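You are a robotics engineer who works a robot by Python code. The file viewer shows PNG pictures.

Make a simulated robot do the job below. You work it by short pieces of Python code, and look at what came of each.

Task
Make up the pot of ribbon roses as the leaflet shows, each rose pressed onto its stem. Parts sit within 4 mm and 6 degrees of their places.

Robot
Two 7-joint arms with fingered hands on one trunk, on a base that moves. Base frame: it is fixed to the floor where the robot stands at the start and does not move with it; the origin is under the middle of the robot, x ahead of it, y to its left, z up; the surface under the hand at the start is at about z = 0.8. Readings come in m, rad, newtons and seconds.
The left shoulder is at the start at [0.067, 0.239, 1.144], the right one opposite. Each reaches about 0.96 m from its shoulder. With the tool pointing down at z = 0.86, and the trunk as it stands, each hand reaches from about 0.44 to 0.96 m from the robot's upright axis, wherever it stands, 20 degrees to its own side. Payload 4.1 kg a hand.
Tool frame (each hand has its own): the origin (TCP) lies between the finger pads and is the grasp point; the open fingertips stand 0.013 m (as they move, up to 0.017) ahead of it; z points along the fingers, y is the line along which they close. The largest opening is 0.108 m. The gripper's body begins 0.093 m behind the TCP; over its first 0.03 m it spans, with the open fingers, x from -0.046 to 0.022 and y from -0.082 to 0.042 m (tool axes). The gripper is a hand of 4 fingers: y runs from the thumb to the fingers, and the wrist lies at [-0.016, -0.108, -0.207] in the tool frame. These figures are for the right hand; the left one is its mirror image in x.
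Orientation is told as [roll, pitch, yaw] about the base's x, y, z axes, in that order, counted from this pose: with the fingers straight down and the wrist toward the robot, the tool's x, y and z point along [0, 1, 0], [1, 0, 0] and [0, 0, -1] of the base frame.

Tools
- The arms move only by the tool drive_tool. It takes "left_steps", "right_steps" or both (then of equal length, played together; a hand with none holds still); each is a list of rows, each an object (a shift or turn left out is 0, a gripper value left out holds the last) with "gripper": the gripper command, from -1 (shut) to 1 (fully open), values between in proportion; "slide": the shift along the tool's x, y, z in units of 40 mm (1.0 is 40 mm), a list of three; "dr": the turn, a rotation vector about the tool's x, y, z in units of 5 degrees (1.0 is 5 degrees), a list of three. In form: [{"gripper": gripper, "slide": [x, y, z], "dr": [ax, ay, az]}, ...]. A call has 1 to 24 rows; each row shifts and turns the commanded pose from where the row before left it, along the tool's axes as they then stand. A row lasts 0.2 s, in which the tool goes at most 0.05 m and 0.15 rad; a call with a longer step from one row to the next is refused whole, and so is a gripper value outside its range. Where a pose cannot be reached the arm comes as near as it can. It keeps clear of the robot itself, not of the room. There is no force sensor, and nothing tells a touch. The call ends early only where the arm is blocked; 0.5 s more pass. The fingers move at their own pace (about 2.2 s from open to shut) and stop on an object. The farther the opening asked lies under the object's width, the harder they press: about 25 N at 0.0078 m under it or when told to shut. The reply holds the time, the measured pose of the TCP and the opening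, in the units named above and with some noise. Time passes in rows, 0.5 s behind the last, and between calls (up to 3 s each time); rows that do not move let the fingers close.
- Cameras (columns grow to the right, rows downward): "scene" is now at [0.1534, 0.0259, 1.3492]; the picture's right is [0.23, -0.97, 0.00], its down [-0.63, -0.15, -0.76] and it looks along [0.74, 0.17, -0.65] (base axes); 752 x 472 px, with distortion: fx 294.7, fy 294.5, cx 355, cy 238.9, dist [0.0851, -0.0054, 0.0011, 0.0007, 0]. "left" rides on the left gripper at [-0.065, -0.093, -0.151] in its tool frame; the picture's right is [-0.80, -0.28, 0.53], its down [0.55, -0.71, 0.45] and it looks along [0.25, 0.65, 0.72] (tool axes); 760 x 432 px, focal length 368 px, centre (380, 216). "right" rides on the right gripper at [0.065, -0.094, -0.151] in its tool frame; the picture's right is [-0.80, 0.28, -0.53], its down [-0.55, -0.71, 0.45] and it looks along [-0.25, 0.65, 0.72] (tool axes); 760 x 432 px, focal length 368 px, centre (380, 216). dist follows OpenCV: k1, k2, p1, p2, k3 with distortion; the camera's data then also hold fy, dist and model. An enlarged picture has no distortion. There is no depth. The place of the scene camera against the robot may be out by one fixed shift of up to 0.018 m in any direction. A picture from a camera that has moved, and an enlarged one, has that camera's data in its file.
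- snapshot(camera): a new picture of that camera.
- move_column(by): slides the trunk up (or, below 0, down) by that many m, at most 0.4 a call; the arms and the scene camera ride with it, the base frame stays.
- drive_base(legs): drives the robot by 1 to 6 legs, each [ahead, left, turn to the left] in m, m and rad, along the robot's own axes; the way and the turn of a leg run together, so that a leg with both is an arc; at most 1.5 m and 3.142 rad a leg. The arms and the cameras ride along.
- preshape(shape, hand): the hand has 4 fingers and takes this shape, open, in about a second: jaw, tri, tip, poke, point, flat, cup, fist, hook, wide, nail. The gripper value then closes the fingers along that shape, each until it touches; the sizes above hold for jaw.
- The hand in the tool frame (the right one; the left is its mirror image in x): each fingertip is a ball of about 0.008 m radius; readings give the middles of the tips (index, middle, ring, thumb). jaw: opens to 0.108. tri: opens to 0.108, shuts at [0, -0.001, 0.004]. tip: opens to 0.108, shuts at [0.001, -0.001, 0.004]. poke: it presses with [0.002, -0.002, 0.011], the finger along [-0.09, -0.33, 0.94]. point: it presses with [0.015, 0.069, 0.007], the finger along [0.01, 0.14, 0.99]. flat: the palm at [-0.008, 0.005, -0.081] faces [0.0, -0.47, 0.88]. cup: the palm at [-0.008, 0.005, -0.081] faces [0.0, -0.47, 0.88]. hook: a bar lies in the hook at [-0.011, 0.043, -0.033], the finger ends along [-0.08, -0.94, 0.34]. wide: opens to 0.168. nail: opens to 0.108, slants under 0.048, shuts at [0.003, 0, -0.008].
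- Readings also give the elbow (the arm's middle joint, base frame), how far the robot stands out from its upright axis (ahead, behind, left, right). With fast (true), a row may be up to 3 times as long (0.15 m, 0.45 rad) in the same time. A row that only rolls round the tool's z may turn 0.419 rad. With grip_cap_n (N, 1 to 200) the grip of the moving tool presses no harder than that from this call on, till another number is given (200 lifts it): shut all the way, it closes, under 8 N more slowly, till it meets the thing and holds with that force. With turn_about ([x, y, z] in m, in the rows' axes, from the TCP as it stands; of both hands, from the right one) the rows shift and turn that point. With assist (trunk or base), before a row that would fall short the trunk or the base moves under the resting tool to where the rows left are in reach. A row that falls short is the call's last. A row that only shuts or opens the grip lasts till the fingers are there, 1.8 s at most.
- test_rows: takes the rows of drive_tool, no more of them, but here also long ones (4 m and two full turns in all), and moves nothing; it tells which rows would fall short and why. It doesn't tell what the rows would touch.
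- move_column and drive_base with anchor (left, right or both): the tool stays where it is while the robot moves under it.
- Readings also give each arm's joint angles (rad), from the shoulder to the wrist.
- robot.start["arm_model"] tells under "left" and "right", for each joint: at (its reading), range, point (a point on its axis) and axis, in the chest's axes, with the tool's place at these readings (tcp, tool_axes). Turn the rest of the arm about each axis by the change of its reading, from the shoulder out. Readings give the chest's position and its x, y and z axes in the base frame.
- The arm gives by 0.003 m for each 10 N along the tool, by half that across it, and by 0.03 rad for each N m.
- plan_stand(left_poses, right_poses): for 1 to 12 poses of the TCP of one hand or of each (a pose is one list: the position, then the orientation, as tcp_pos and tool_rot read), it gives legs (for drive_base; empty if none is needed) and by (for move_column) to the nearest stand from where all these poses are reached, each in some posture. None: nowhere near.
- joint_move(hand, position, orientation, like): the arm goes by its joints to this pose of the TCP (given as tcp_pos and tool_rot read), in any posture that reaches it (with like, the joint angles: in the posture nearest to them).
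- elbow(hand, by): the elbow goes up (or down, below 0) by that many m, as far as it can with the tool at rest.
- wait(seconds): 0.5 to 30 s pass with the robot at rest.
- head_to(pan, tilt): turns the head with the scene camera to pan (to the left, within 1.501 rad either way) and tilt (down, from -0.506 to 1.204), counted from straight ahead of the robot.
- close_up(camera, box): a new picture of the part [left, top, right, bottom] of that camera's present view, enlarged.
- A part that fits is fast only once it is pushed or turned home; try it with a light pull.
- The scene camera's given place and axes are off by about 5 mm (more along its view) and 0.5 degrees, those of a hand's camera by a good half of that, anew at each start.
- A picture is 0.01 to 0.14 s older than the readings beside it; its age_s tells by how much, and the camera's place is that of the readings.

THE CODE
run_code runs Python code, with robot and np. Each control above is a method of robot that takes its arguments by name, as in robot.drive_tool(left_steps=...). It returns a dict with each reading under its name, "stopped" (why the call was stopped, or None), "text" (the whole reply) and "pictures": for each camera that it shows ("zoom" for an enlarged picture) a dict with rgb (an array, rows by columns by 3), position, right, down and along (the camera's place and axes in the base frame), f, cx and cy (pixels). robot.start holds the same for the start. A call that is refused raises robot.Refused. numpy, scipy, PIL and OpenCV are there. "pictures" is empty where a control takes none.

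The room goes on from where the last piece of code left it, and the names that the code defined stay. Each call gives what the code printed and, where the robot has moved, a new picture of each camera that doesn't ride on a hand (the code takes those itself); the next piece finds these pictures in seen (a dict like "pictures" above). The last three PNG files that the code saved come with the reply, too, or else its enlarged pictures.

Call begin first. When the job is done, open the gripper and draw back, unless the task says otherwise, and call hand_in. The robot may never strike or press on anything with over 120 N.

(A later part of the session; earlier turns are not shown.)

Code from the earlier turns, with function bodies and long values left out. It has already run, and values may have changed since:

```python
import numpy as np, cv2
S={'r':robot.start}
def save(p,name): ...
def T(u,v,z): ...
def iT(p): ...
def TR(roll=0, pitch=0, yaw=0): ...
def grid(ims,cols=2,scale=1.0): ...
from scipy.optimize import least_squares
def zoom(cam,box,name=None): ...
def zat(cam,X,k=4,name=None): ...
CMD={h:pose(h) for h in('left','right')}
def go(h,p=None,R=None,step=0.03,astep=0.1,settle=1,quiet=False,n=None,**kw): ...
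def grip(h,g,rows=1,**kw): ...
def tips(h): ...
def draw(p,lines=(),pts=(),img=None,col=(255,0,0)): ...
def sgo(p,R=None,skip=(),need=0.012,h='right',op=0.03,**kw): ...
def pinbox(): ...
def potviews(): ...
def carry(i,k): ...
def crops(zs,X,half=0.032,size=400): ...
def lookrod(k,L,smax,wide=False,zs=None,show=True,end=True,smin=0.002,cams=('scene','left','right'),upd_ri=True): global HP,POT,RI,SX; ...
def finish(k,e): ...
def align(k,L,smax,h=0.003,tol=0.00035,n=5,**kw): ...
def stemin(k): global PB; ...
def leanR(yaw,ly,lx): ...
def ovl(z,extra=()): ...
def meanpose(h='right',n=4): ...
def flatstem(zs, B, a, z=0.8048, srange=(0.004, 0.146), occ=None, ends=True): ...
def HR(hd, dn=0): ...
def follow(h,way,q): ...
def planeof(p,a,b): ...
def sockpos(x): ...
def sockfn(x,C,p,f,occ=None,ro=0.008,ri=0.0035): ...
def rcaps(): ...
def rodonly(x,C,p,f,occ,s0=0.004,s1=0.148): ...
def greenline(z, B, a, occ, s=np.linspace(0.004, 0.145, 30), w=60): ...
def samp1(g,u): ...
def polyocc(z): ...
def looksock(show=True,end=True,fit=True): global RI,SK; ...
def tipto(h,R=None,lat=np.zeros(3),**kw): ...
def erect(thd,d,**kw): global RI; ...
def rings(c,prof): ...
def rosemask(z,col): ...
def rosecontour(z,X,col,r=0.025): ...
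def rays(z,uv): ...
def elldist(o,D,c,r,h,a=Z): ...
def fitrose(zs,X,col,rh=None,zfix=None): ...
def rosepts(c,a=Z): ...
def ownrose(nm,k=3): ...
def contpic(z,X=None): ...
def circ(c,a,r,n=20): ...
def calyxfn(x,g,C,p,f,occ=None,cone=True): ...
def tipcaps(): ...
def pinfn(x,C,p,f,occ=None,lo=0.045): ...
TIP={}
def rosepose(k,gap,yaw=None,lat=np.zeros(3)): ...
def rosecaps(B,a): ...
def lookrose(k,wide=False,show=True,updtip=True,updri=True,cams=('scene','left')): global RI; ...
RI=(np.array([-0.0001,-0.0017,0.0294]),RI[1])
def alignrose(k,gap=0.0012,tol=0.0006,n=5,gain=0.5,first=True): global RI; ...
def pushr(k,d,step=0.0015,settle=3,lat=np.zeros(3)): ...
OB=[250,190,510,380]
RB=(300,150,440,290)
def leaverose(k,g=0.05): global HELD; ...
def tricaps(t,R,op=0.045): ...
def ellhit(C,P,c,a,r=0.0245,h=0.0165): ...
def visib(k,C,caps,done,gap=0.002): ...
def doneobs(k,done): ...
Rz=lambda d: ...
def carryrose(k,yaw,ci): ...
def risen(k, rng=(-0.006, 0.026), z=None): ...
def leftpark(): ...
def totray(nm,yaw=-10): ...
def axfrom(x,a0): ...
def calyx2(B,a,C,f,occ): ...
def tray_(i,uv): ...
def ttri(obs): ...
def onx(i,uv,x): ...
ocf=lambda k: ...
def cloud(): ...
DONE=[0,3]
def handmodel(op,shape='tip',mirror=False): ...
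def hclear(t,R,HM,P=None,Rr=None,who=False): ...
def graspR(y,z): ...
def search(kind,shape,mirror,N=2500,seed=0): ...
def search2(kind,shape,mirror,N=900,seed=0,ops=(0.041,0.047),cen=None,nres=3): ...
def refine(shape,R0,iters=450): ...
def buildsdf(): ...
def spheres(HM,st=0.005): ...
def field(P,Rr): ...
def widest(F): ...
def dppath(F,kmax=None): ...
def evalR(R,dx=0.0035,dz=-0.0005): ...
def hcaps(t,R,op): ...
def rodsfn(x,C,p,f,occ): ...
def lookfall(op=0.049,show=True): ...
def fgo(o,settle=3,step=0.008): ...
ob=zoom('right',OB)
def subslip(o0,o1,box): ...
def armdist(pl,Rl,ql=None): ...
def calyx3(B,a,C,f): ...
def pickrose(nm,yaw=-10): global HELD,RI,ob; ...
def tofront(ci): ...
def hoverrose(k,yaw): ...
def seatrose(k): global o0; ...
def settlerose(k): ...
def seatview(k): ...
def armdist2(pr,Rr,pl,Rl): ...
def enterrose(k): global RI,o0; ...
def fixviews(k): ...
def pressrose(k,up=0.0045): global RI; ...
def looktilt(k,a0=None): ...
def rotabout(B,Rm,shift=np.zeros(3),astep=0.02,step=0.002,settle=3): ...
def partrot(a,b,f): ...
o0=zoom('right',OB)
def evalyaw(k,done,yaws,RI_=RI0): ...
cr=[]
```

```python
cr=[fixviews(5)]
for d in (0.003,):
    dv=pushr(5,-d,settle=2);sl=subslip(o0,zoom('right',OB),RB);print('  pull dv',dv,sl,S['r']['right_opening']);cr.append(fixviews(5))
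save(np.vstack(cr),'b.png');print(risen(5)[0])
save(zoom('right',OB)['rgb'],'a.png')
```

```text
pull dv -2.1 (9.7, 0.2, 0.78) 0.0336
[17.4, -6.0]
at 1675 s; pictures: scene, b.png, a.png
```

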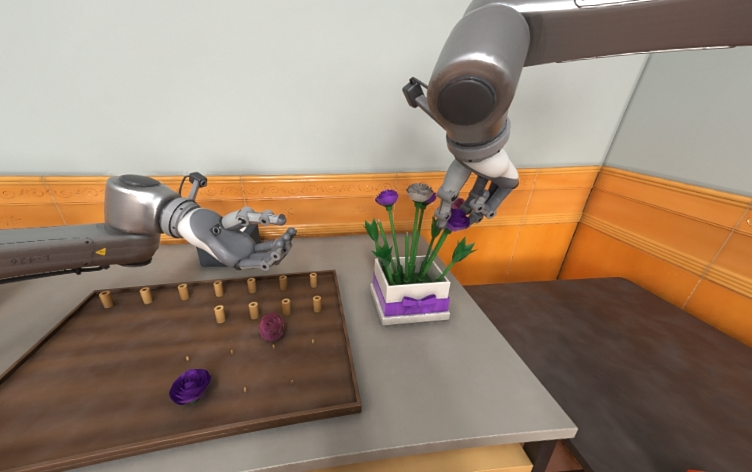

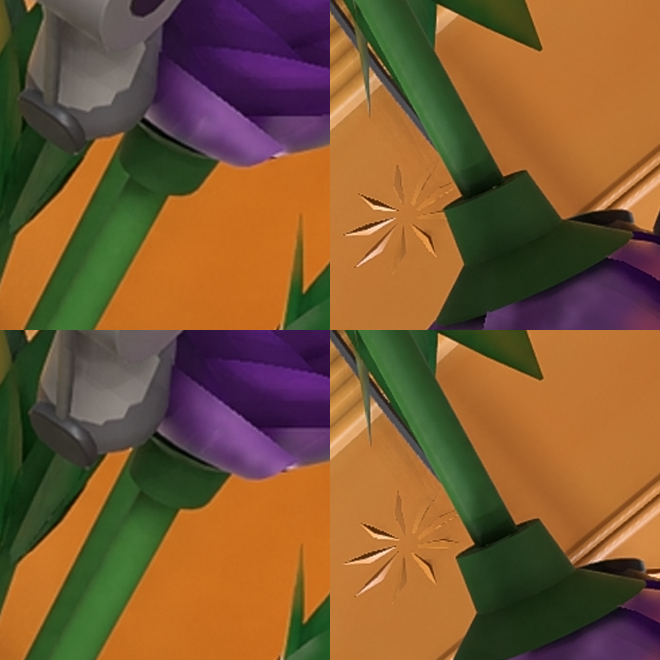

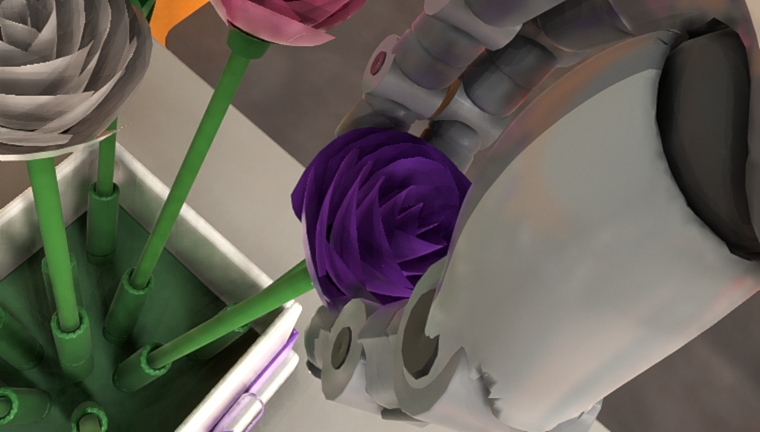

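```python
pushr(5,0.0045,settle=1);c1=fixviews(5)
grip('right',0.041/0.054-1,rows=2);grip('right',0.05,rows=3);c2=fixviews(5)
pushr(5,-0.012,step=0.004,settle=1)
leaverose(5);DONE.append(5)
save(np.vstack([c1,c2,fixviews(5)]),'b.png');save(seatview(5),'a.png')
```

```text
open 0.053
5 foot 117.4 mm above the mouth, lean 1.9 [(58, 46), (78, 60)]
at 1683 s; pictures: scene, b.png, a.png
```

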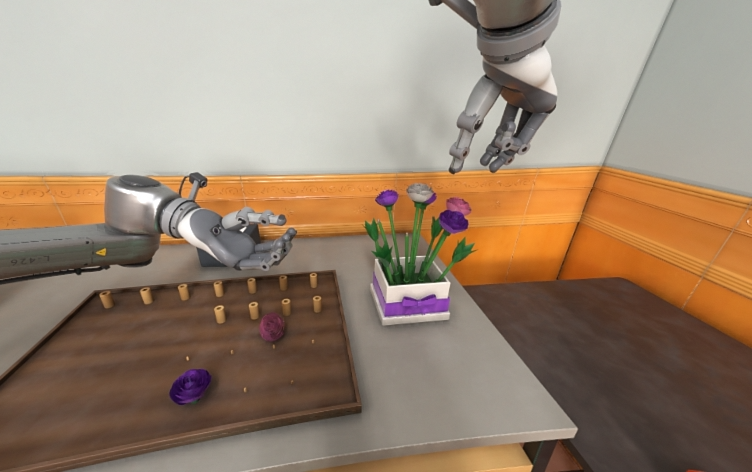

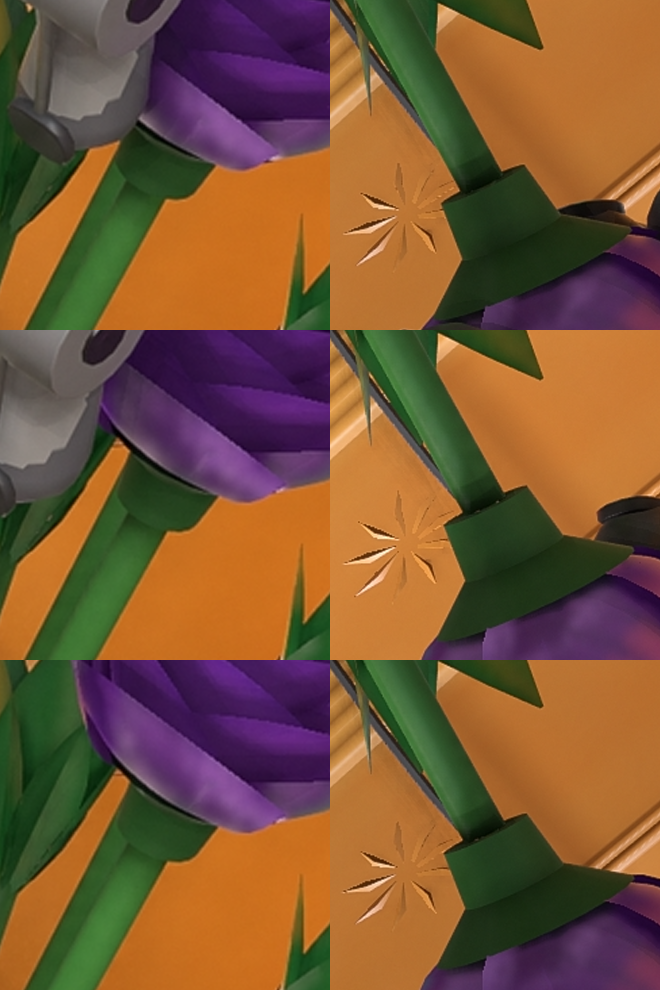

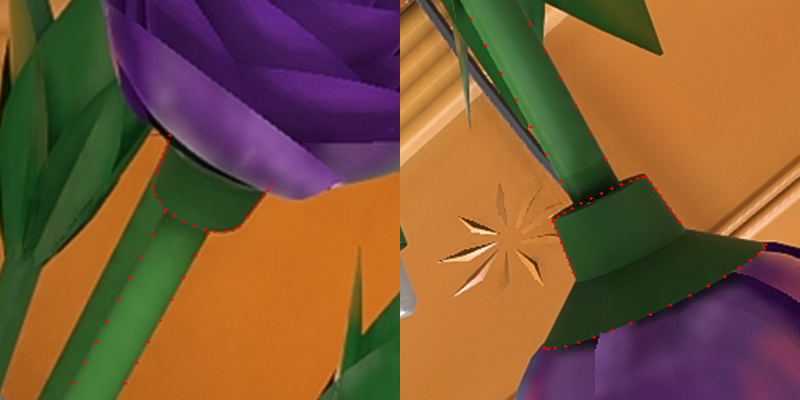

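```python
leftpark()
sgo(np.r_[CMD['right'][0][:2],1.115],TR(0,0,-30),op=0.06,settle=0,quiet=True)
totray('P4',0);pickrose('P4',0)
```

```text
[0.4783 0.071  0.837 ] [-1.   1.6 32.1] [0.6]
[0.7 1.2 1.5] [0.78]
0.0398 [[9.3, 26.5, 4.3], [-8.8, 27.8, 4.2], [-2.4, -29.5, 2.8]] (-0.8, -0.1, 0.94)
creep (0.7, -0.3, 0.97) 0.0392
(0.6, -0.6, 0.9)
at 1713 s; pictures: scene, b.png
```

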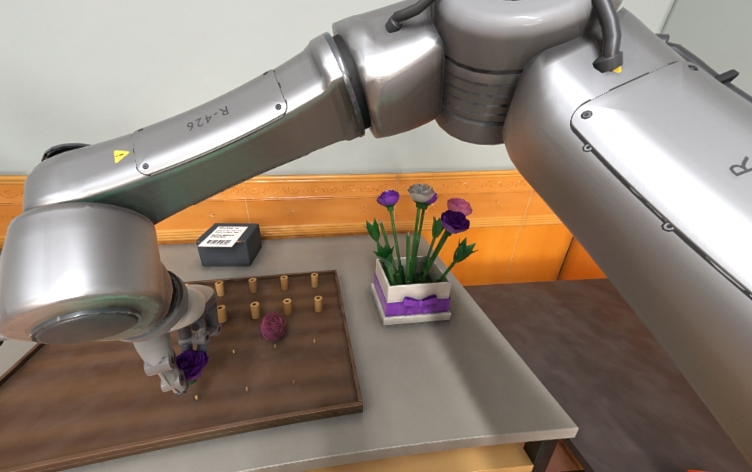

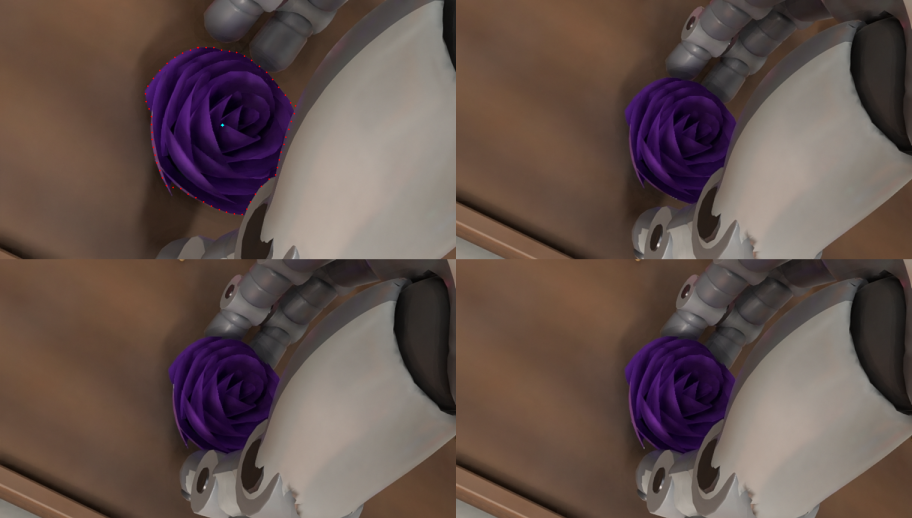

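```python
sl=tofront(1)
save(grid([ob['rgb'],zoom('right',OB)['rgb']],2,0.7),'b.png')
if np.hypot(*sl[:2])<3: print(hoverrose(6,20),RI)
```

```text
arms 226
slip (0.1, 0.9, 0.82) 0.0406
[ 2.124  1.299 -1.539  1.963 -1.698  1.155 -2.354] (-0.8, -1.0, 0.77)
gap 10.90 lat [ 0.87 -0.23  0.3 ] |0.94| rose tilt [ 0.3 -0.5  0.2] tipmove [-0.9  0.3  0.1] [(74, 62), (90, 74)] RI [ 0.2  0.  30.7]
(np.float64(0.010897007150828444), array([ 0.0009, -0.    ,  0.0003])) (array([0.0002, 0.    , 0.0307]), array([ 0.,  0., -1.]))
at 1730 s; pictures: scene, b.png, a.png
```

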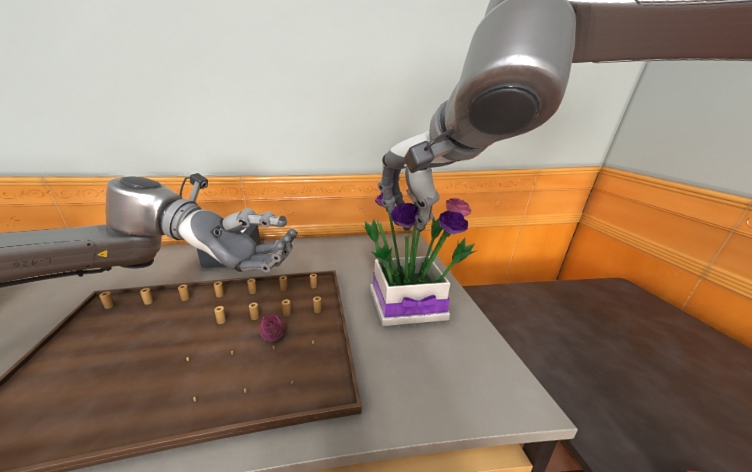

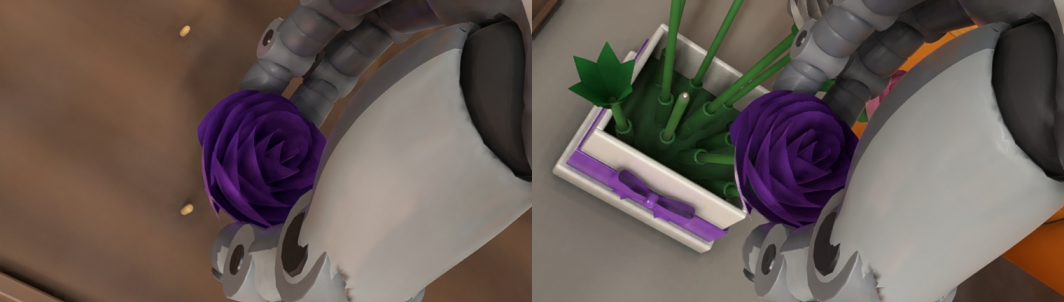

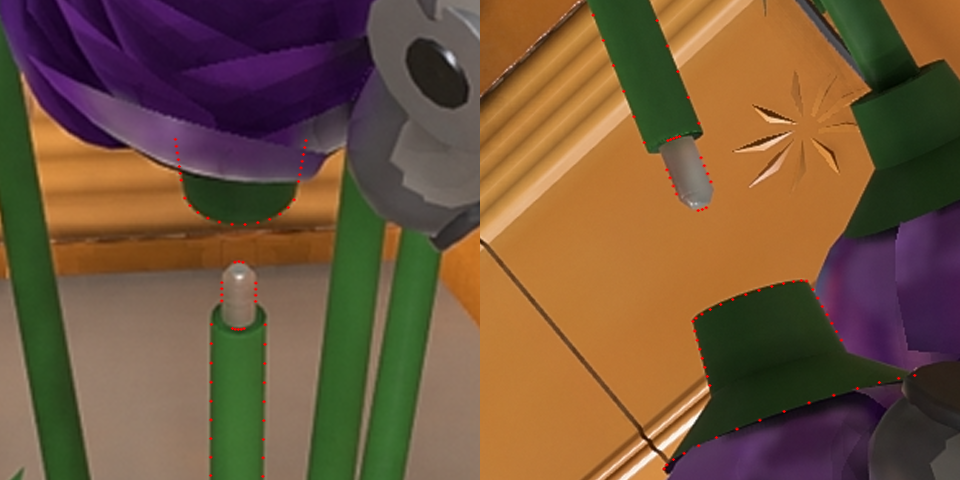

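```python
g=enterrose(6)
```

```text
gap 4.36 lat [-0.4   0.16 -0.15] |0.46| rose tilt [-0.  -0.3  0. ] tipmove [-0.3  0.5  0.3] [(71, 56), (88, 73)] RI [ 1.  -0.4 29.9]
gap 1.14 lat [ 0.06 -0.01  0.02] |0.07| rose tilt [ 0.  -0.2  0. ] tipmove [-0.6  0.2  0.8] [(67, 52), (84, 73)] RI [ 1.1 -0.7 29. ]
gap -2.26 lat [-0.26  0.2  -0.11] |0.35| rose tilt [ 0.2 -0.2  0.1] tipmove [0.2 0.5 0.1] [(63, 49), (77, 57)] RI [ 1.8 -0.6 28.1]
   dv 0.2 (1.3, 0.2, 0.97)
gap -5.53 lat [-0.25  0.16 -0.1 ] |0.31| rose tilt [ 0.2 -0.3  0.1] tipmove [ 0.   0.7 -0. ] [(56, 40), (72, 53)] RI [ 2.  -0.7 28.5]
   dv -0.6 (2.5, -0.5, 0.9)
at 1736 s; pictures: scene, a.png
```

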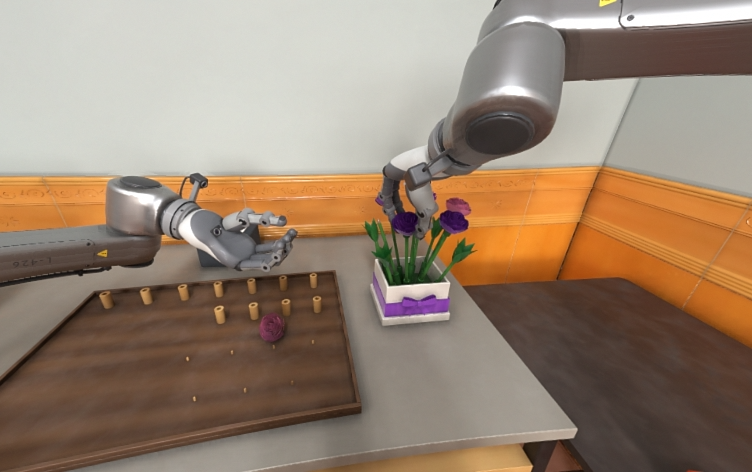

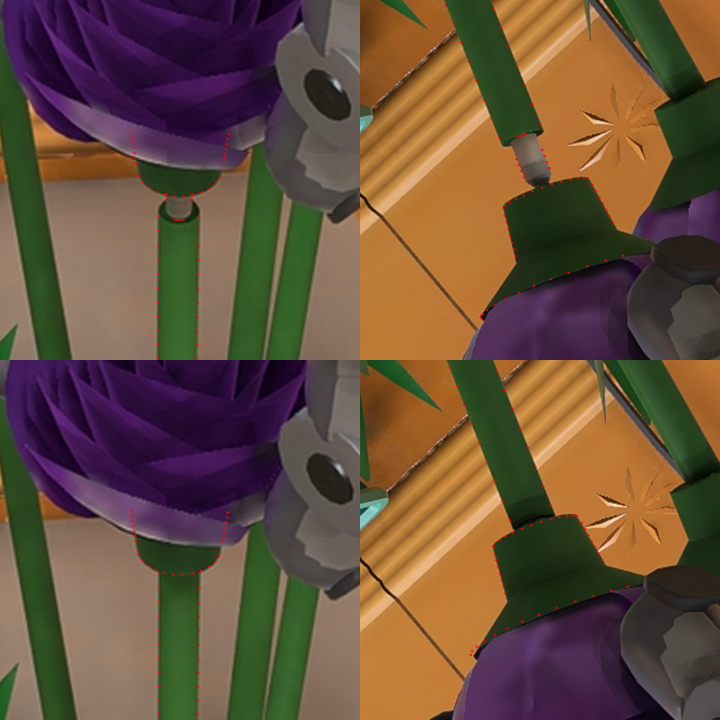

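```python
def presshome(k,n=4,d=0.0013):
    cr=[];tot=0
    for i in range(n):
        dv=pushr(k,d,settle=2);tot+=d;sl=subslip(o0,zoom('right',OB),RB);print('  push dv',dv,sl,S['r']['right_opening'])
        if np.hypot(*sl[:2])>6: break
    cr.append(fixviews(k))
    dv=pushr(k,-0.003,settle=2);sl=subslip(o0,zoom('right',OB),RB);print('  pull dv',dv,sl,S['r']['right_opening']);cr.append(fixviews(k))
    save(np.vstack(cr),'b.png');save(zoom('right',OB)['rgb'],'a.png')
presshome(6)
```

```text
push dv 0.0 (1.0, -1.9, 0.96) 0.0387
  push dv 0.3 (1.9, -0.6, 0.97) 0.0401
  push dv -0.6 (2.1, -11.0, 0.79) 0.0352
  pull dv 0.1 (2.1, -10.4, 0.77) 0.0351
at 1740 s; pictures: scene, b.png, a.png
```

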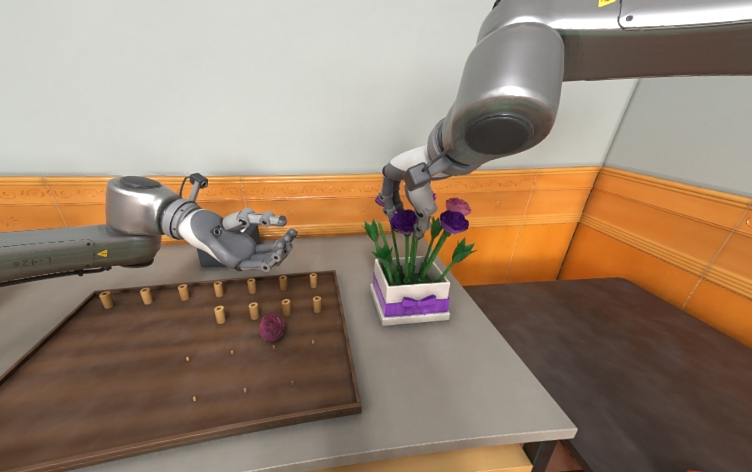

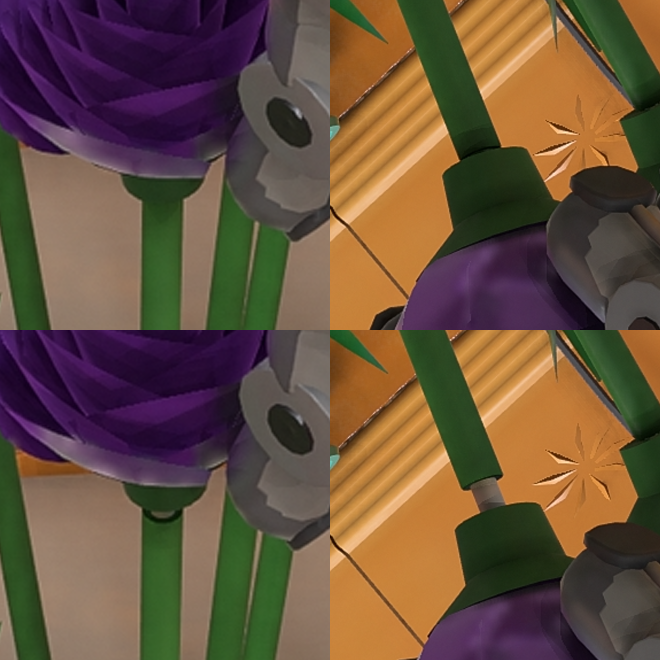

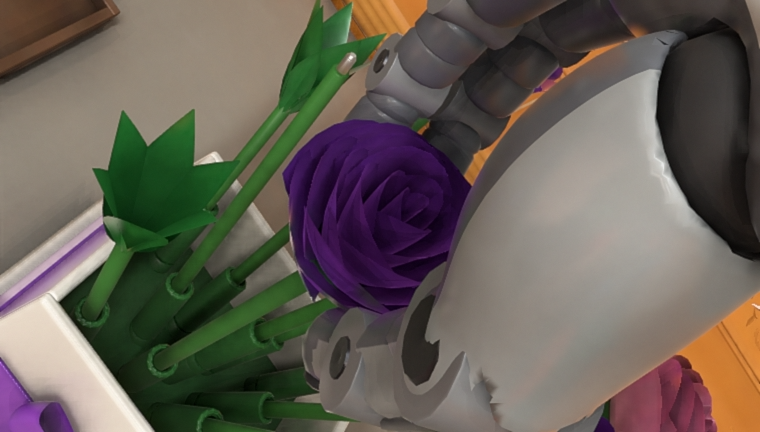

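```python
pushr(6,0.0038,settle=2);cr=[fixviews(6)]
for op in(0.040,0.045,0.050):
    grip('right',op/0.054-1,rows=3);print(S['r']['right_opening']);
cr.append(fixviews(6));save(np.vstack(cr),'b.png')
S2,a2,B,a=looktilt(6)
```

```text
0.0382
0.0451
0.0494
stem moved [-0.9  0.7 -0. ] foot [-0.8 -1.3  1.4] tilt [-1.5 11.3 -3.8] [(36, 36), (36, 27), (25, 1), (26, 25)]
at 1745 s; pictures: scene, b.png, a.png
```

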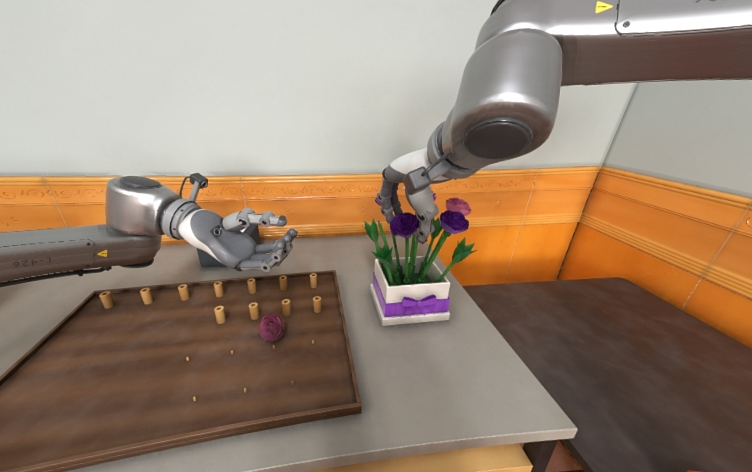

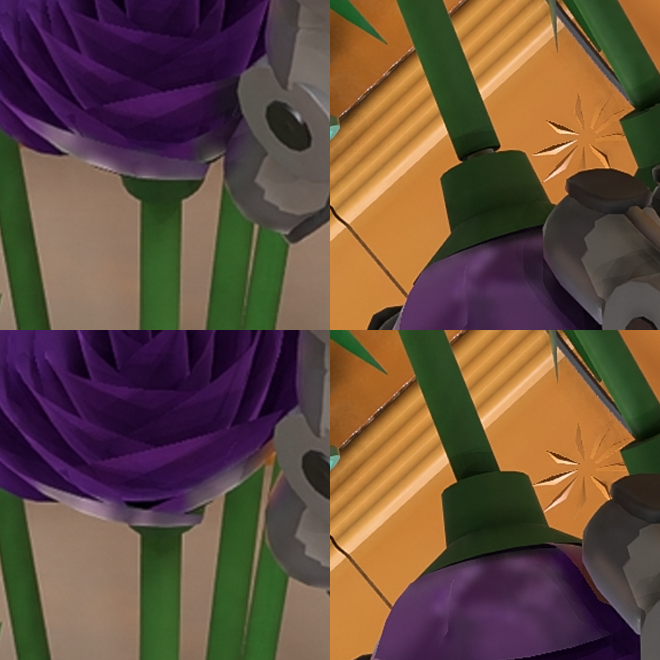

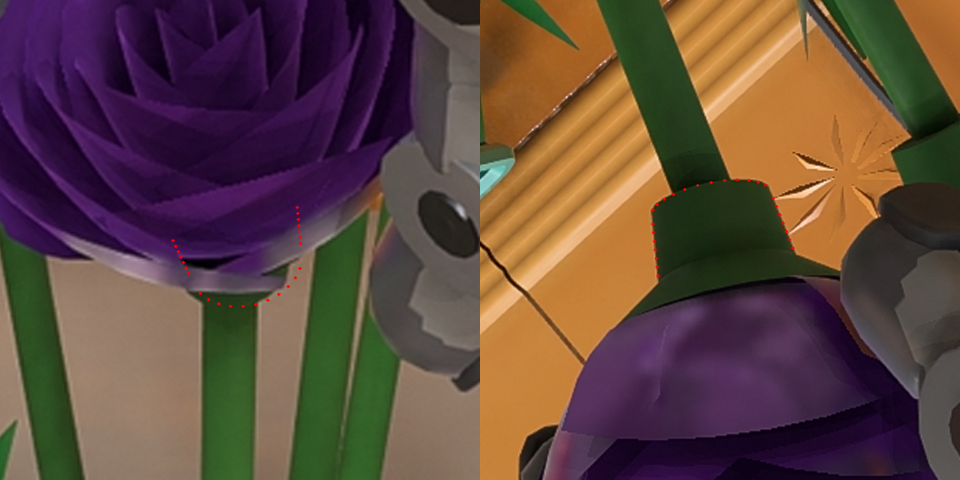

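```python
cr=[fixviews(6)];r0=zoom('right',OB)
grip('right',0.057/0.054-1,rows=4);print(S['r']['right_opening'])
cr.append(fixviews(6));save(np.vstack(cr),'b.png');r1=zoom('right',OB);print(subslip(r0,r1,RB))
Sx,at=TIP[6]
save(grid([r0['rgb'],r1['rgb'],zat('scene',Sx+at*0.02,5)['rgb'][:432,:752],zat('left',Sx+at*0.02,4)['rgb']],2,0.7),'a.png')
```

```text
0.0545
(0.0, 0.0, 0.99)
at 1746 s; pictures: scene, b.png, a.png
```

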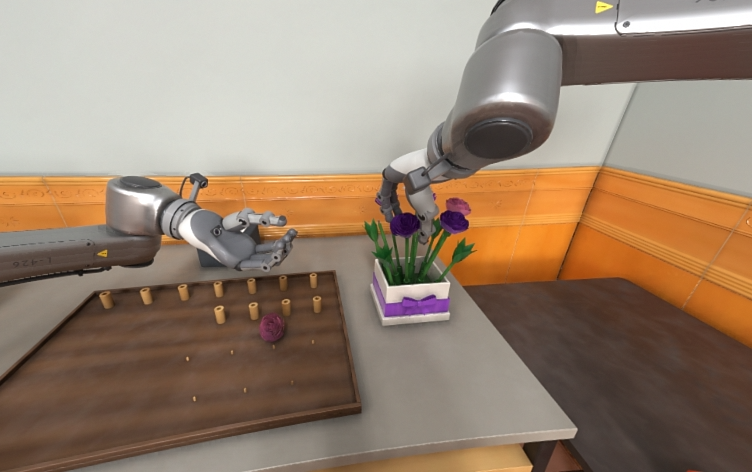

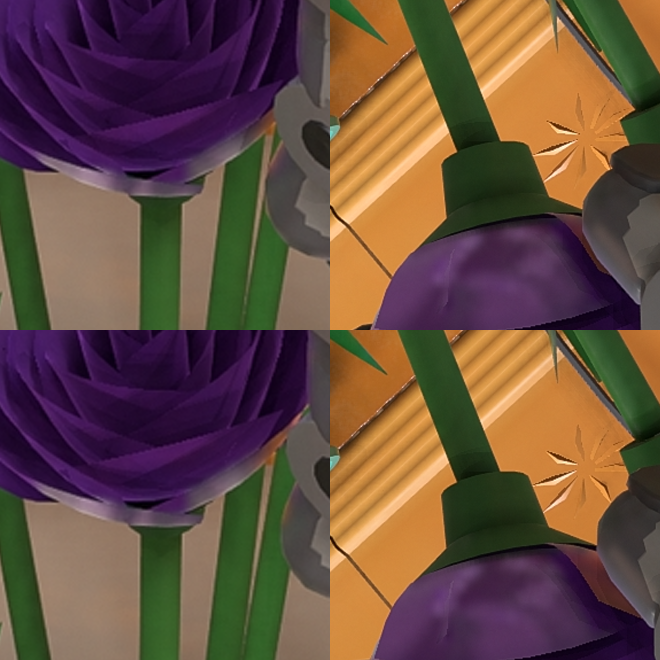

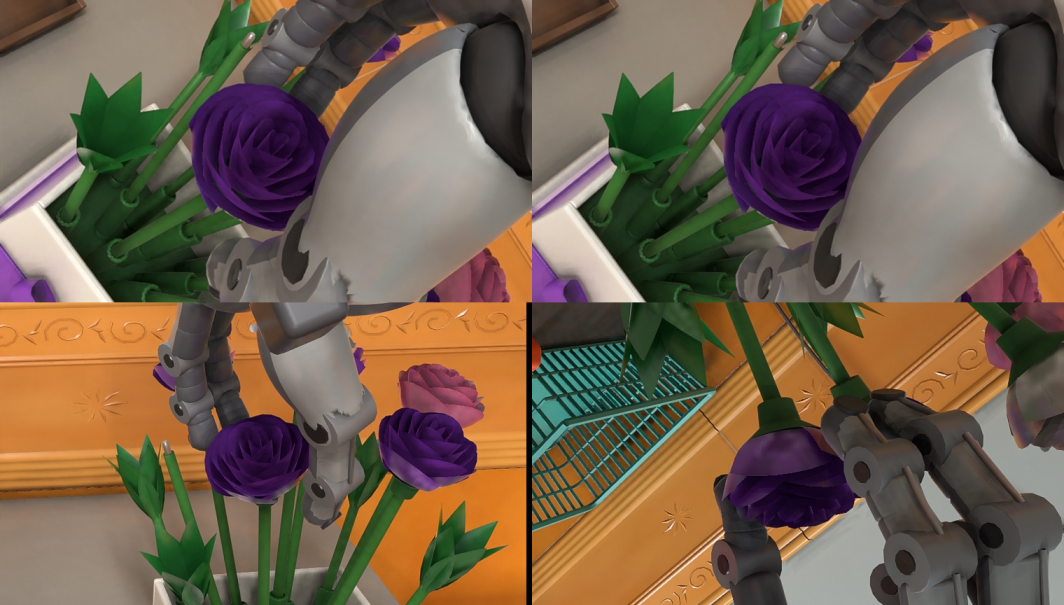

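```python
def elld2(C,D,c,a,r,h):
    # signed distance (approx) of rays to an ellipsoid with axis a
    Mx=np.eye(3)+(r/h-1)*np.outer(a,a);o=Mx@(C-c);d=D@Mx.T;d/=np.linalg.norm(d,axis=1)[:,None]
    v=o-(d@o)[:,None]*d;n=np.linalg.norm(v,axis=1);g=np.linalg.norm((v/n[:,None])@Mx,axis=1)
    return (n-r)/g
Sx,at=TIP[6]
zs_=zat('scene',Sx+at*0.02,5);Cc=rosecontour(zs_,B+a*0.027,'purple');D=rays(zs_,Cc)
def res(x):
    e=elld2(zs_['position'],D,S2+a2*0.001+axfrom_(x[:2])*x[2],axfrom_(x[:2]),x[3],x[4])/0.001
    return np.r_[np.sign(e)*np.sqrt(np.log1p(e*e)),(x[2]-0.027)/0.001,(x[3]-0.0245)/0.001,(x[4]-0.0135)/0.001]
e1=np.cross(a2,T(0,1,0));e1/=np.linalg.norm(e1);e2=np.cross(a2,e1)
def axfrom_(t): v=a2+t[0]*e1+t[1]*e2;return v/np.linalg.norm(v)
x=least_squares(res,[0,0,0.027,0.024,0.0135],x_scale=[.05,.05,.001,.001,.001]).x
print(x,np.degrees(iT(axfrom_(x[:2])-a2)).round(1),np.median(np.abs(res(x))))
zs_['cont']=Cc;save(draw(zs_,[],np.array([S2,S2+a2*0.027,S2+axfrom_(x[:2])*0.028]),img=contpic(zs_),col=(0,255,255)),'a.png')
```

```text
[-0.0342 -0.1587  0.0266  0.0237  0.0132] [ 2.5  8.7 -1.5] 0.42485915199510016
at 1746 s; pictures: a.png
```

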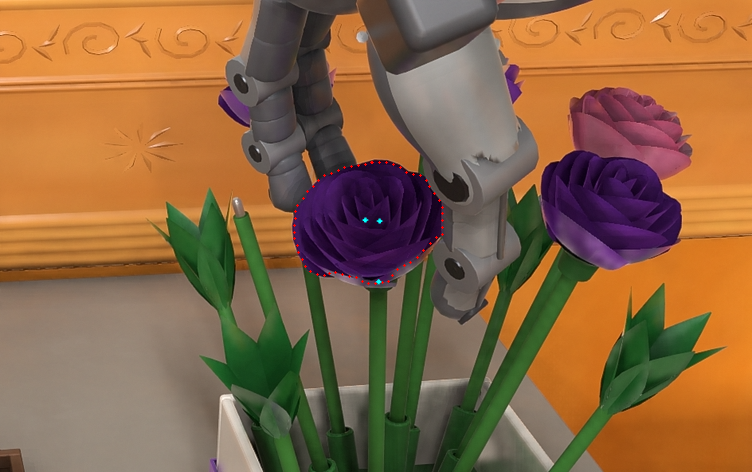

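```python
a=a2+T(*np.radians([-2.3,11,-2.5]));a/=np.linalg.norm(a)
B6=S2+a2*0.001
pushr(6,-0.006,step=0.003,settle=1)
rotabout(B6,partrot(a2,a,1.0),astep=0.04,step=0.003)
oa=zoom('right',OB);print(subslip(o0,oa,RB))
save(grid([o0['rgb'],oa['rgb'],zat('scene',Sx+at*0.02,5)['rgb'][:432,:752],zat('left',Sx+at*0.02,4)['rgb']],2,0.7),'a.png')
```

```text
(-0.6, 15.1, 0.68)
at 1748 s; pictures: scene, a.png
```

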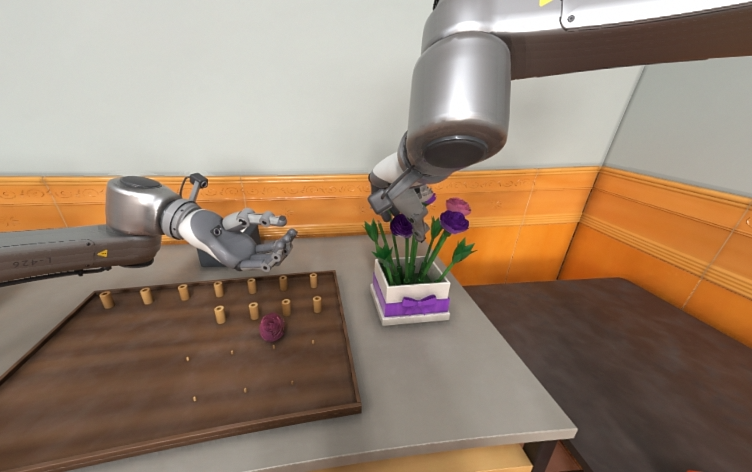

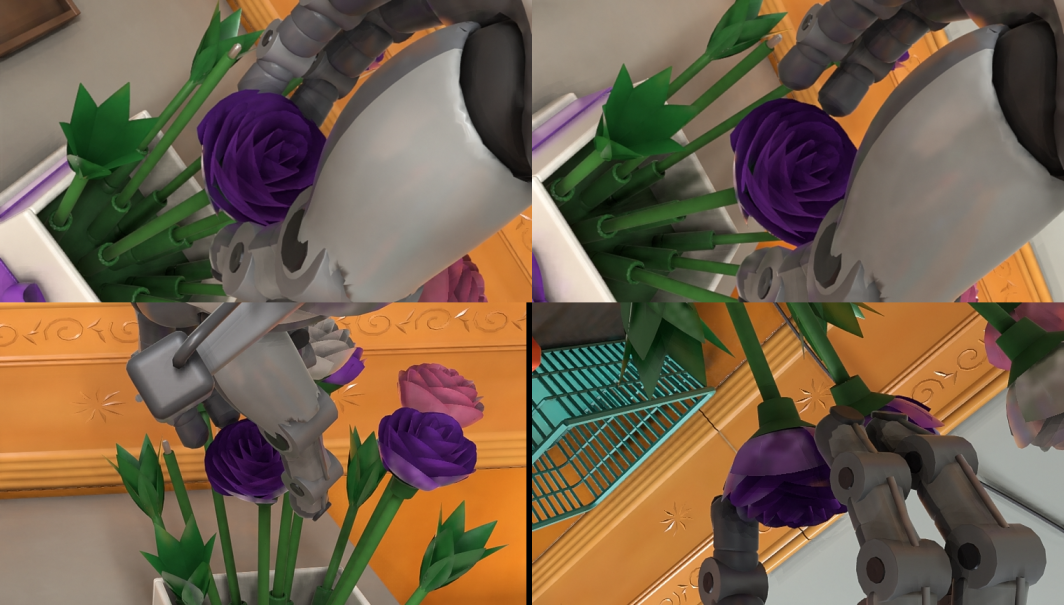

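```python
p,R=CMD['right'];go('right',p+R@np.array([-0.0018,-0.0015,0]),step=0.002,settle=3,quiet=True)
oa=zoom('right',OB);print(subslip(o0,oa,RB))
grip('right',0.046/0.054-1,rows=2,grip_cap_n=6);r=grip('right',0.031/0.054-1,rows=7,grip_cap_n=6);o1=zoom('right',OB);print(r['right_opening'],subslip(o0,o1,RB),tips('right').round(1).tolist())
save(grid([o0['rgb'],o1['rgb'],zat('scene',Sx+at*0.02,5)['rgb'][:432,:752],zat('left',Sx+at*0.02,4)['rgb']],2,0.7),'b.png')
S2,a2,B,a_=looktilt(6,a)
```

```text
(-5.6, 2.7, 0.69)
0.041 (-7.0, 1.3, 0.72) [[10.1, 26.4, 3.9], [-9.1, 27.1, 3.5], [-26.9, -4.0, -71.7], [-2.4, -29.4, 2.5]]
stem moved [-0.8  0.9 -0. ] foot [-0.8 -0.3  2.5] tilt [-2.2 13.3 -4.9] [(36, 36), (36, 27), (26, 7), (26, 26)]
at 1753 s; pictures: scene, b.png, a.png
```

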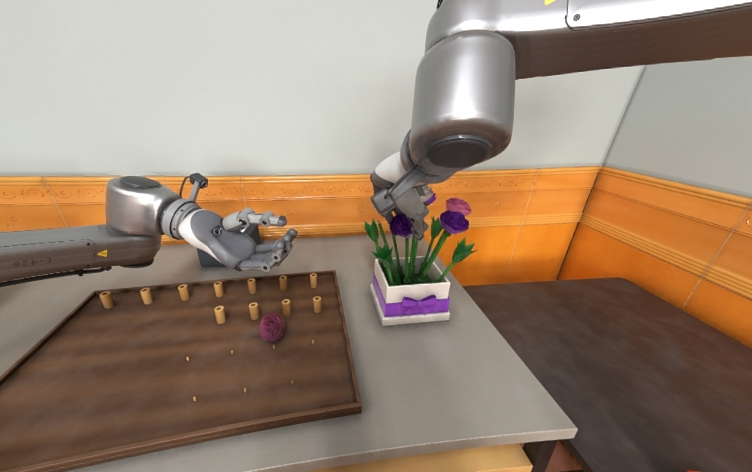

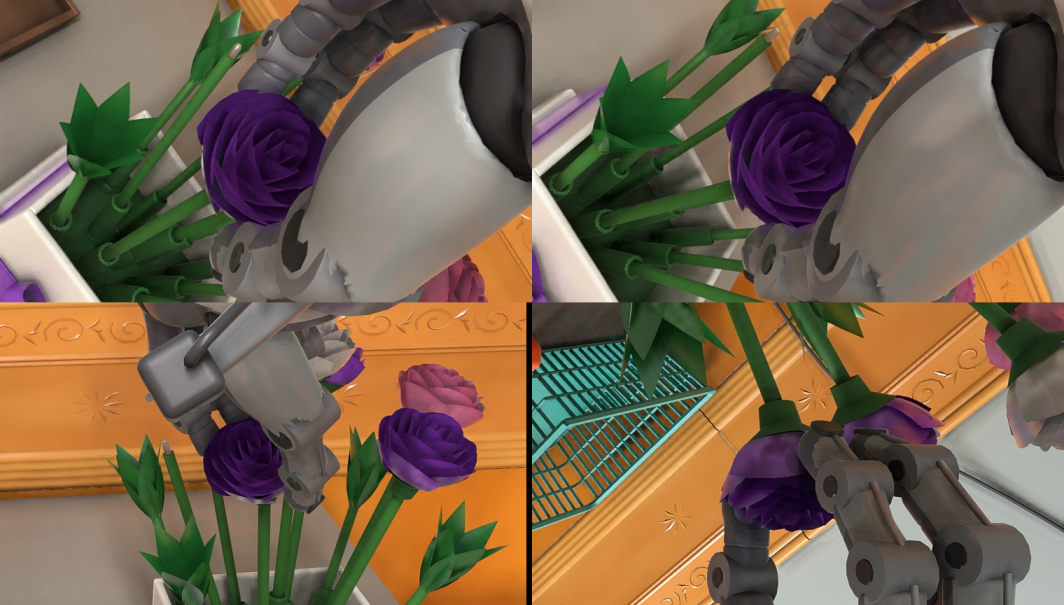

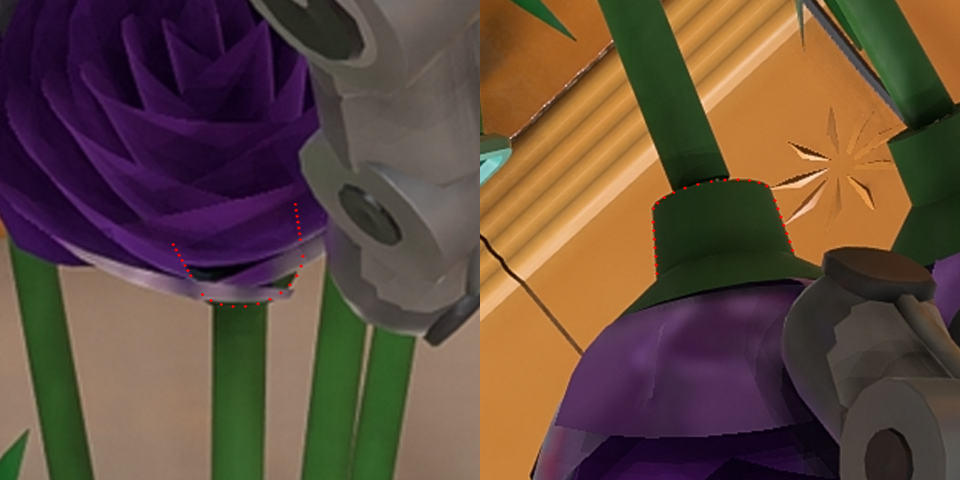

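```python
a=a2+T(*np.radians([-2.3,12,-3]));a/=np.linalg.norm(a);B6=S2+a2*0.0015
Rm=partrot(a,a2,0.6);rotabout(B6,Rm,shift=-a2*0.0002);a=Rm@a
print(subslip(o1,zoom('right',OB),RB),S['r']['right_opening'])
S2,a2,B,a=looktilt(6,a)
```

```text
(-0.3, -0.1, 0.91) 0.0385
stem moved [-1.   0.3 -0. ] foot [-0.4 -0.3  1. ] tilt [-2.5  1.8 -1.2] [(36, 36), (36, 27), (26, 8), (40, 36)]
at 1755 s; pictures: scene, a.png
```

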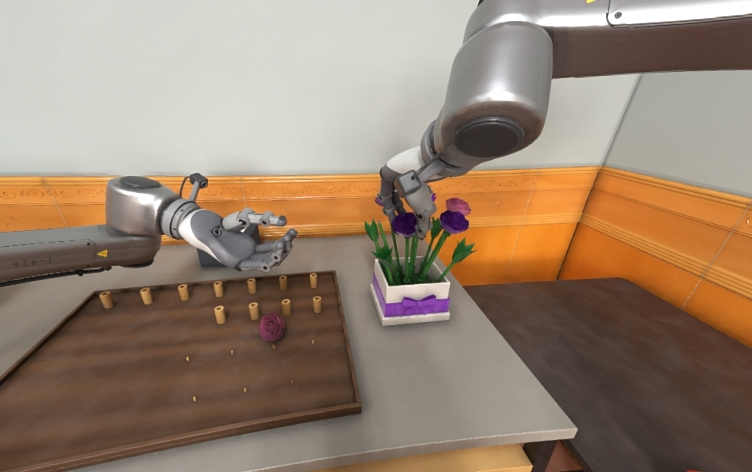

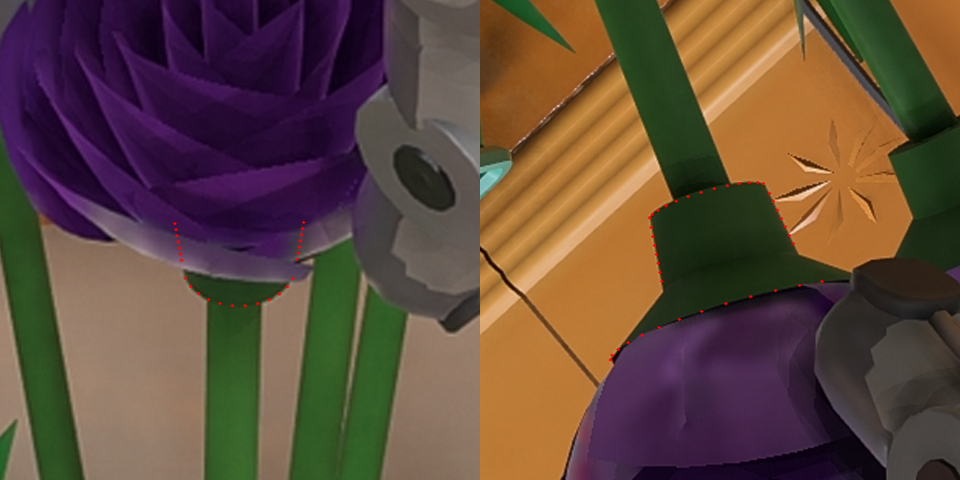

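```python
a=a2+T(*np.radians([-2.2,2.6,-1.2]));a/=np.linalg.norm(a);B6=S2+a2*0.001
Rm=partrot(a,a2,1.0);rotabout(B6,Rm,shift=-a2*0.0002);a=Rm@a
S2,a2,B,a=looktilt(6,a)
o0=zoom('right',OB)
for i in range(3):
    dv=pushr(6,0.0012,settle=3);sl=subslip(o0,zoom('right',OB),RB);print('  push dv',dv,sl,S['r']['right_opening'])
    S2,a2,B,a=looktilt(6,a2)
    if np.hypot(*sl[:2])>5: break
```

```text
stem moved [-0.8  0.6 -0. ] foot [-0.  -0.2  0.8] tilt [-0.1 -0.9  0.1] [(36, 36), (36, 27), (26, 8), (40, 38)]
  push dv -0.2 (0.4, 0.1, 0.96) 0.0388
stem moved [-1.   0.3 -0. ] foot [-0.1 -0.2  0.7] tilt [-0.3 -1.3  0.1] [(36, 36), (36, 27), (26, 8), (40, 37)]
  push dv 0.5 (1.8, -5.1, 0.95) 0.0374
stem moved [-0.8  1.1 -0. ] foot [-0.2  0.1  0.7] tilt [-0.2 -1.3  0.1] [(36, 36), (36, 27), (26, 9), (40, 38)]
at 1760 s; pictures: scene, a.png
```

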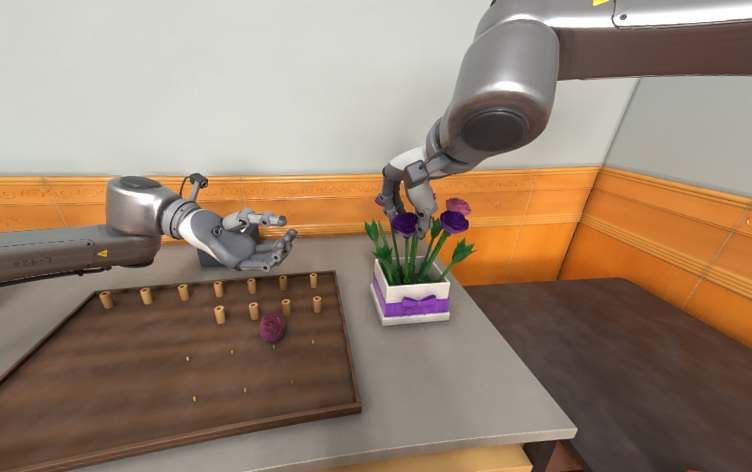

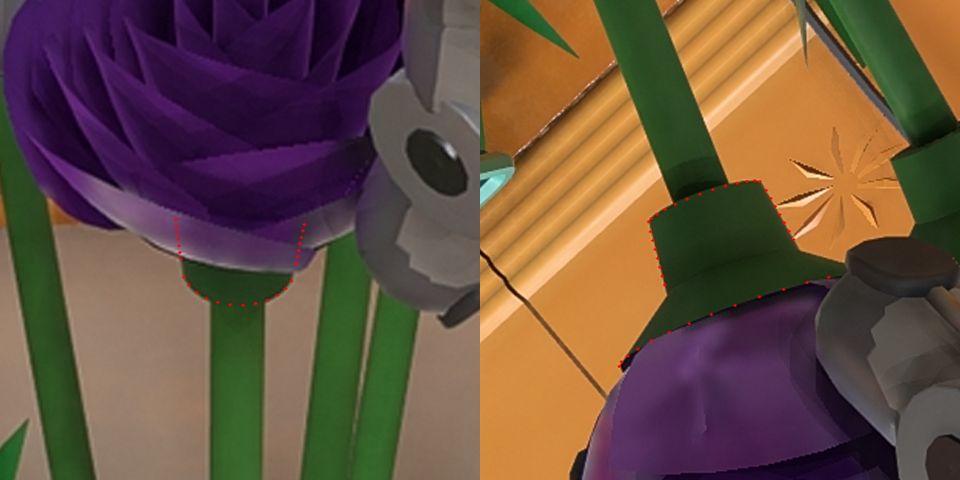

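```python
cr=[fixviews(6)]
dv=pushr(6,-0.004,settle=2);sl=subslip(o0,zoom('right',OB),RB);print('  pull dv',dv,sl,S['r']['right_opening']);cr.append(fixviews(6))
save(np.vstack(cr),'b.png');S2,a2,B,a=looktilt(6,a2)
```

```text
pull dv -0.0 (2.1, -5.0, 0.95) 0.0382
stem moved [-1.2  1.1 -0. ] foot [-1.4  0.8  4.5] tilt [-0.2 -1.3  0.2] [(36, 36), (36, 27), (26, 9), (40, 38)]
at 1761 s; pictures: scene, b.png, a.png
```

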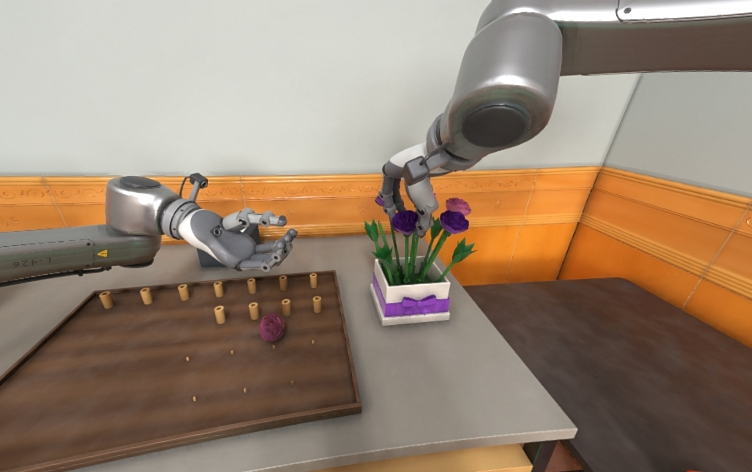

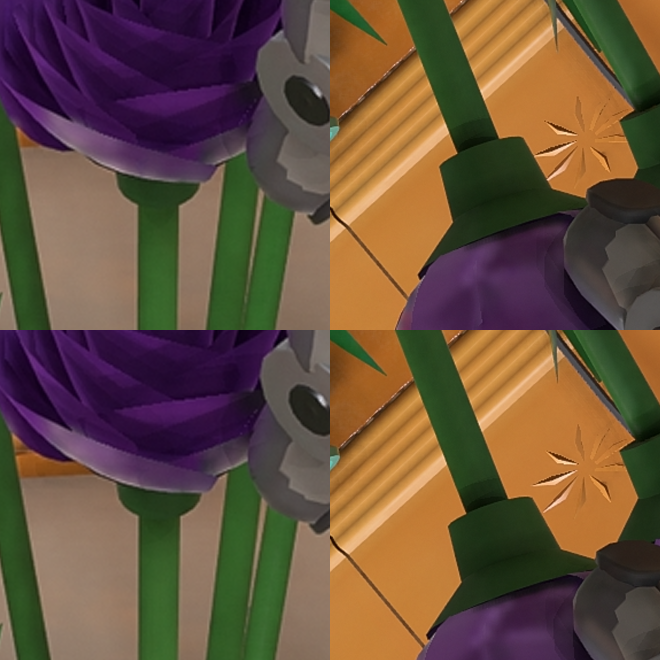

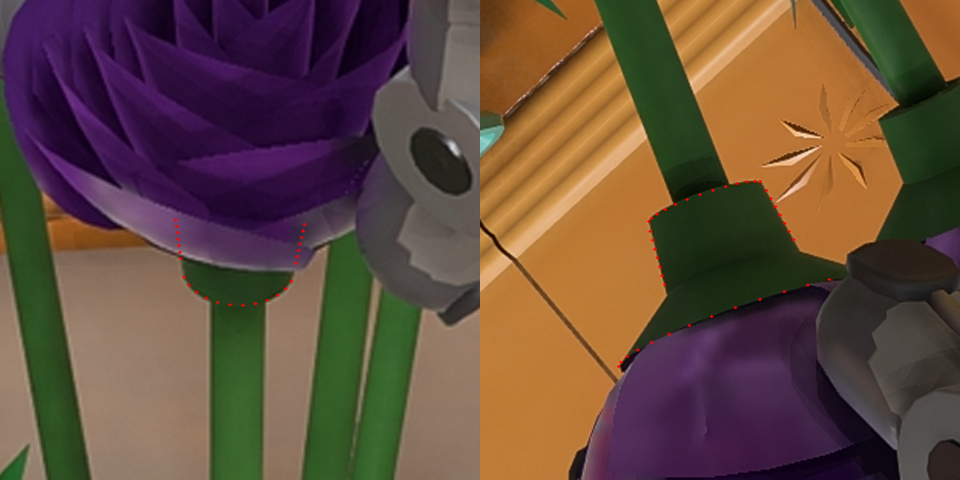

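```python
pushr(6,0.004,settle=1)
grip('right',0.043/0.054-1,rows=2);grip('right',0.05,rows=3)
pushr(6,-0.012,step=0.004,settle=1)
leaverose(6);DONE.append(6)
save(seatview(6),'a.png');save(zat('scene',TIP[0][0]-[0,0,0.05],2.5)['rgb'],'b.png')
```

```text
open 0.0559
6 foot 118.5 mm above the mouth, lean 2.1 [(58, 39), (77, 55)]
at 1769 s; pictures: scene, a.png, b.png
```

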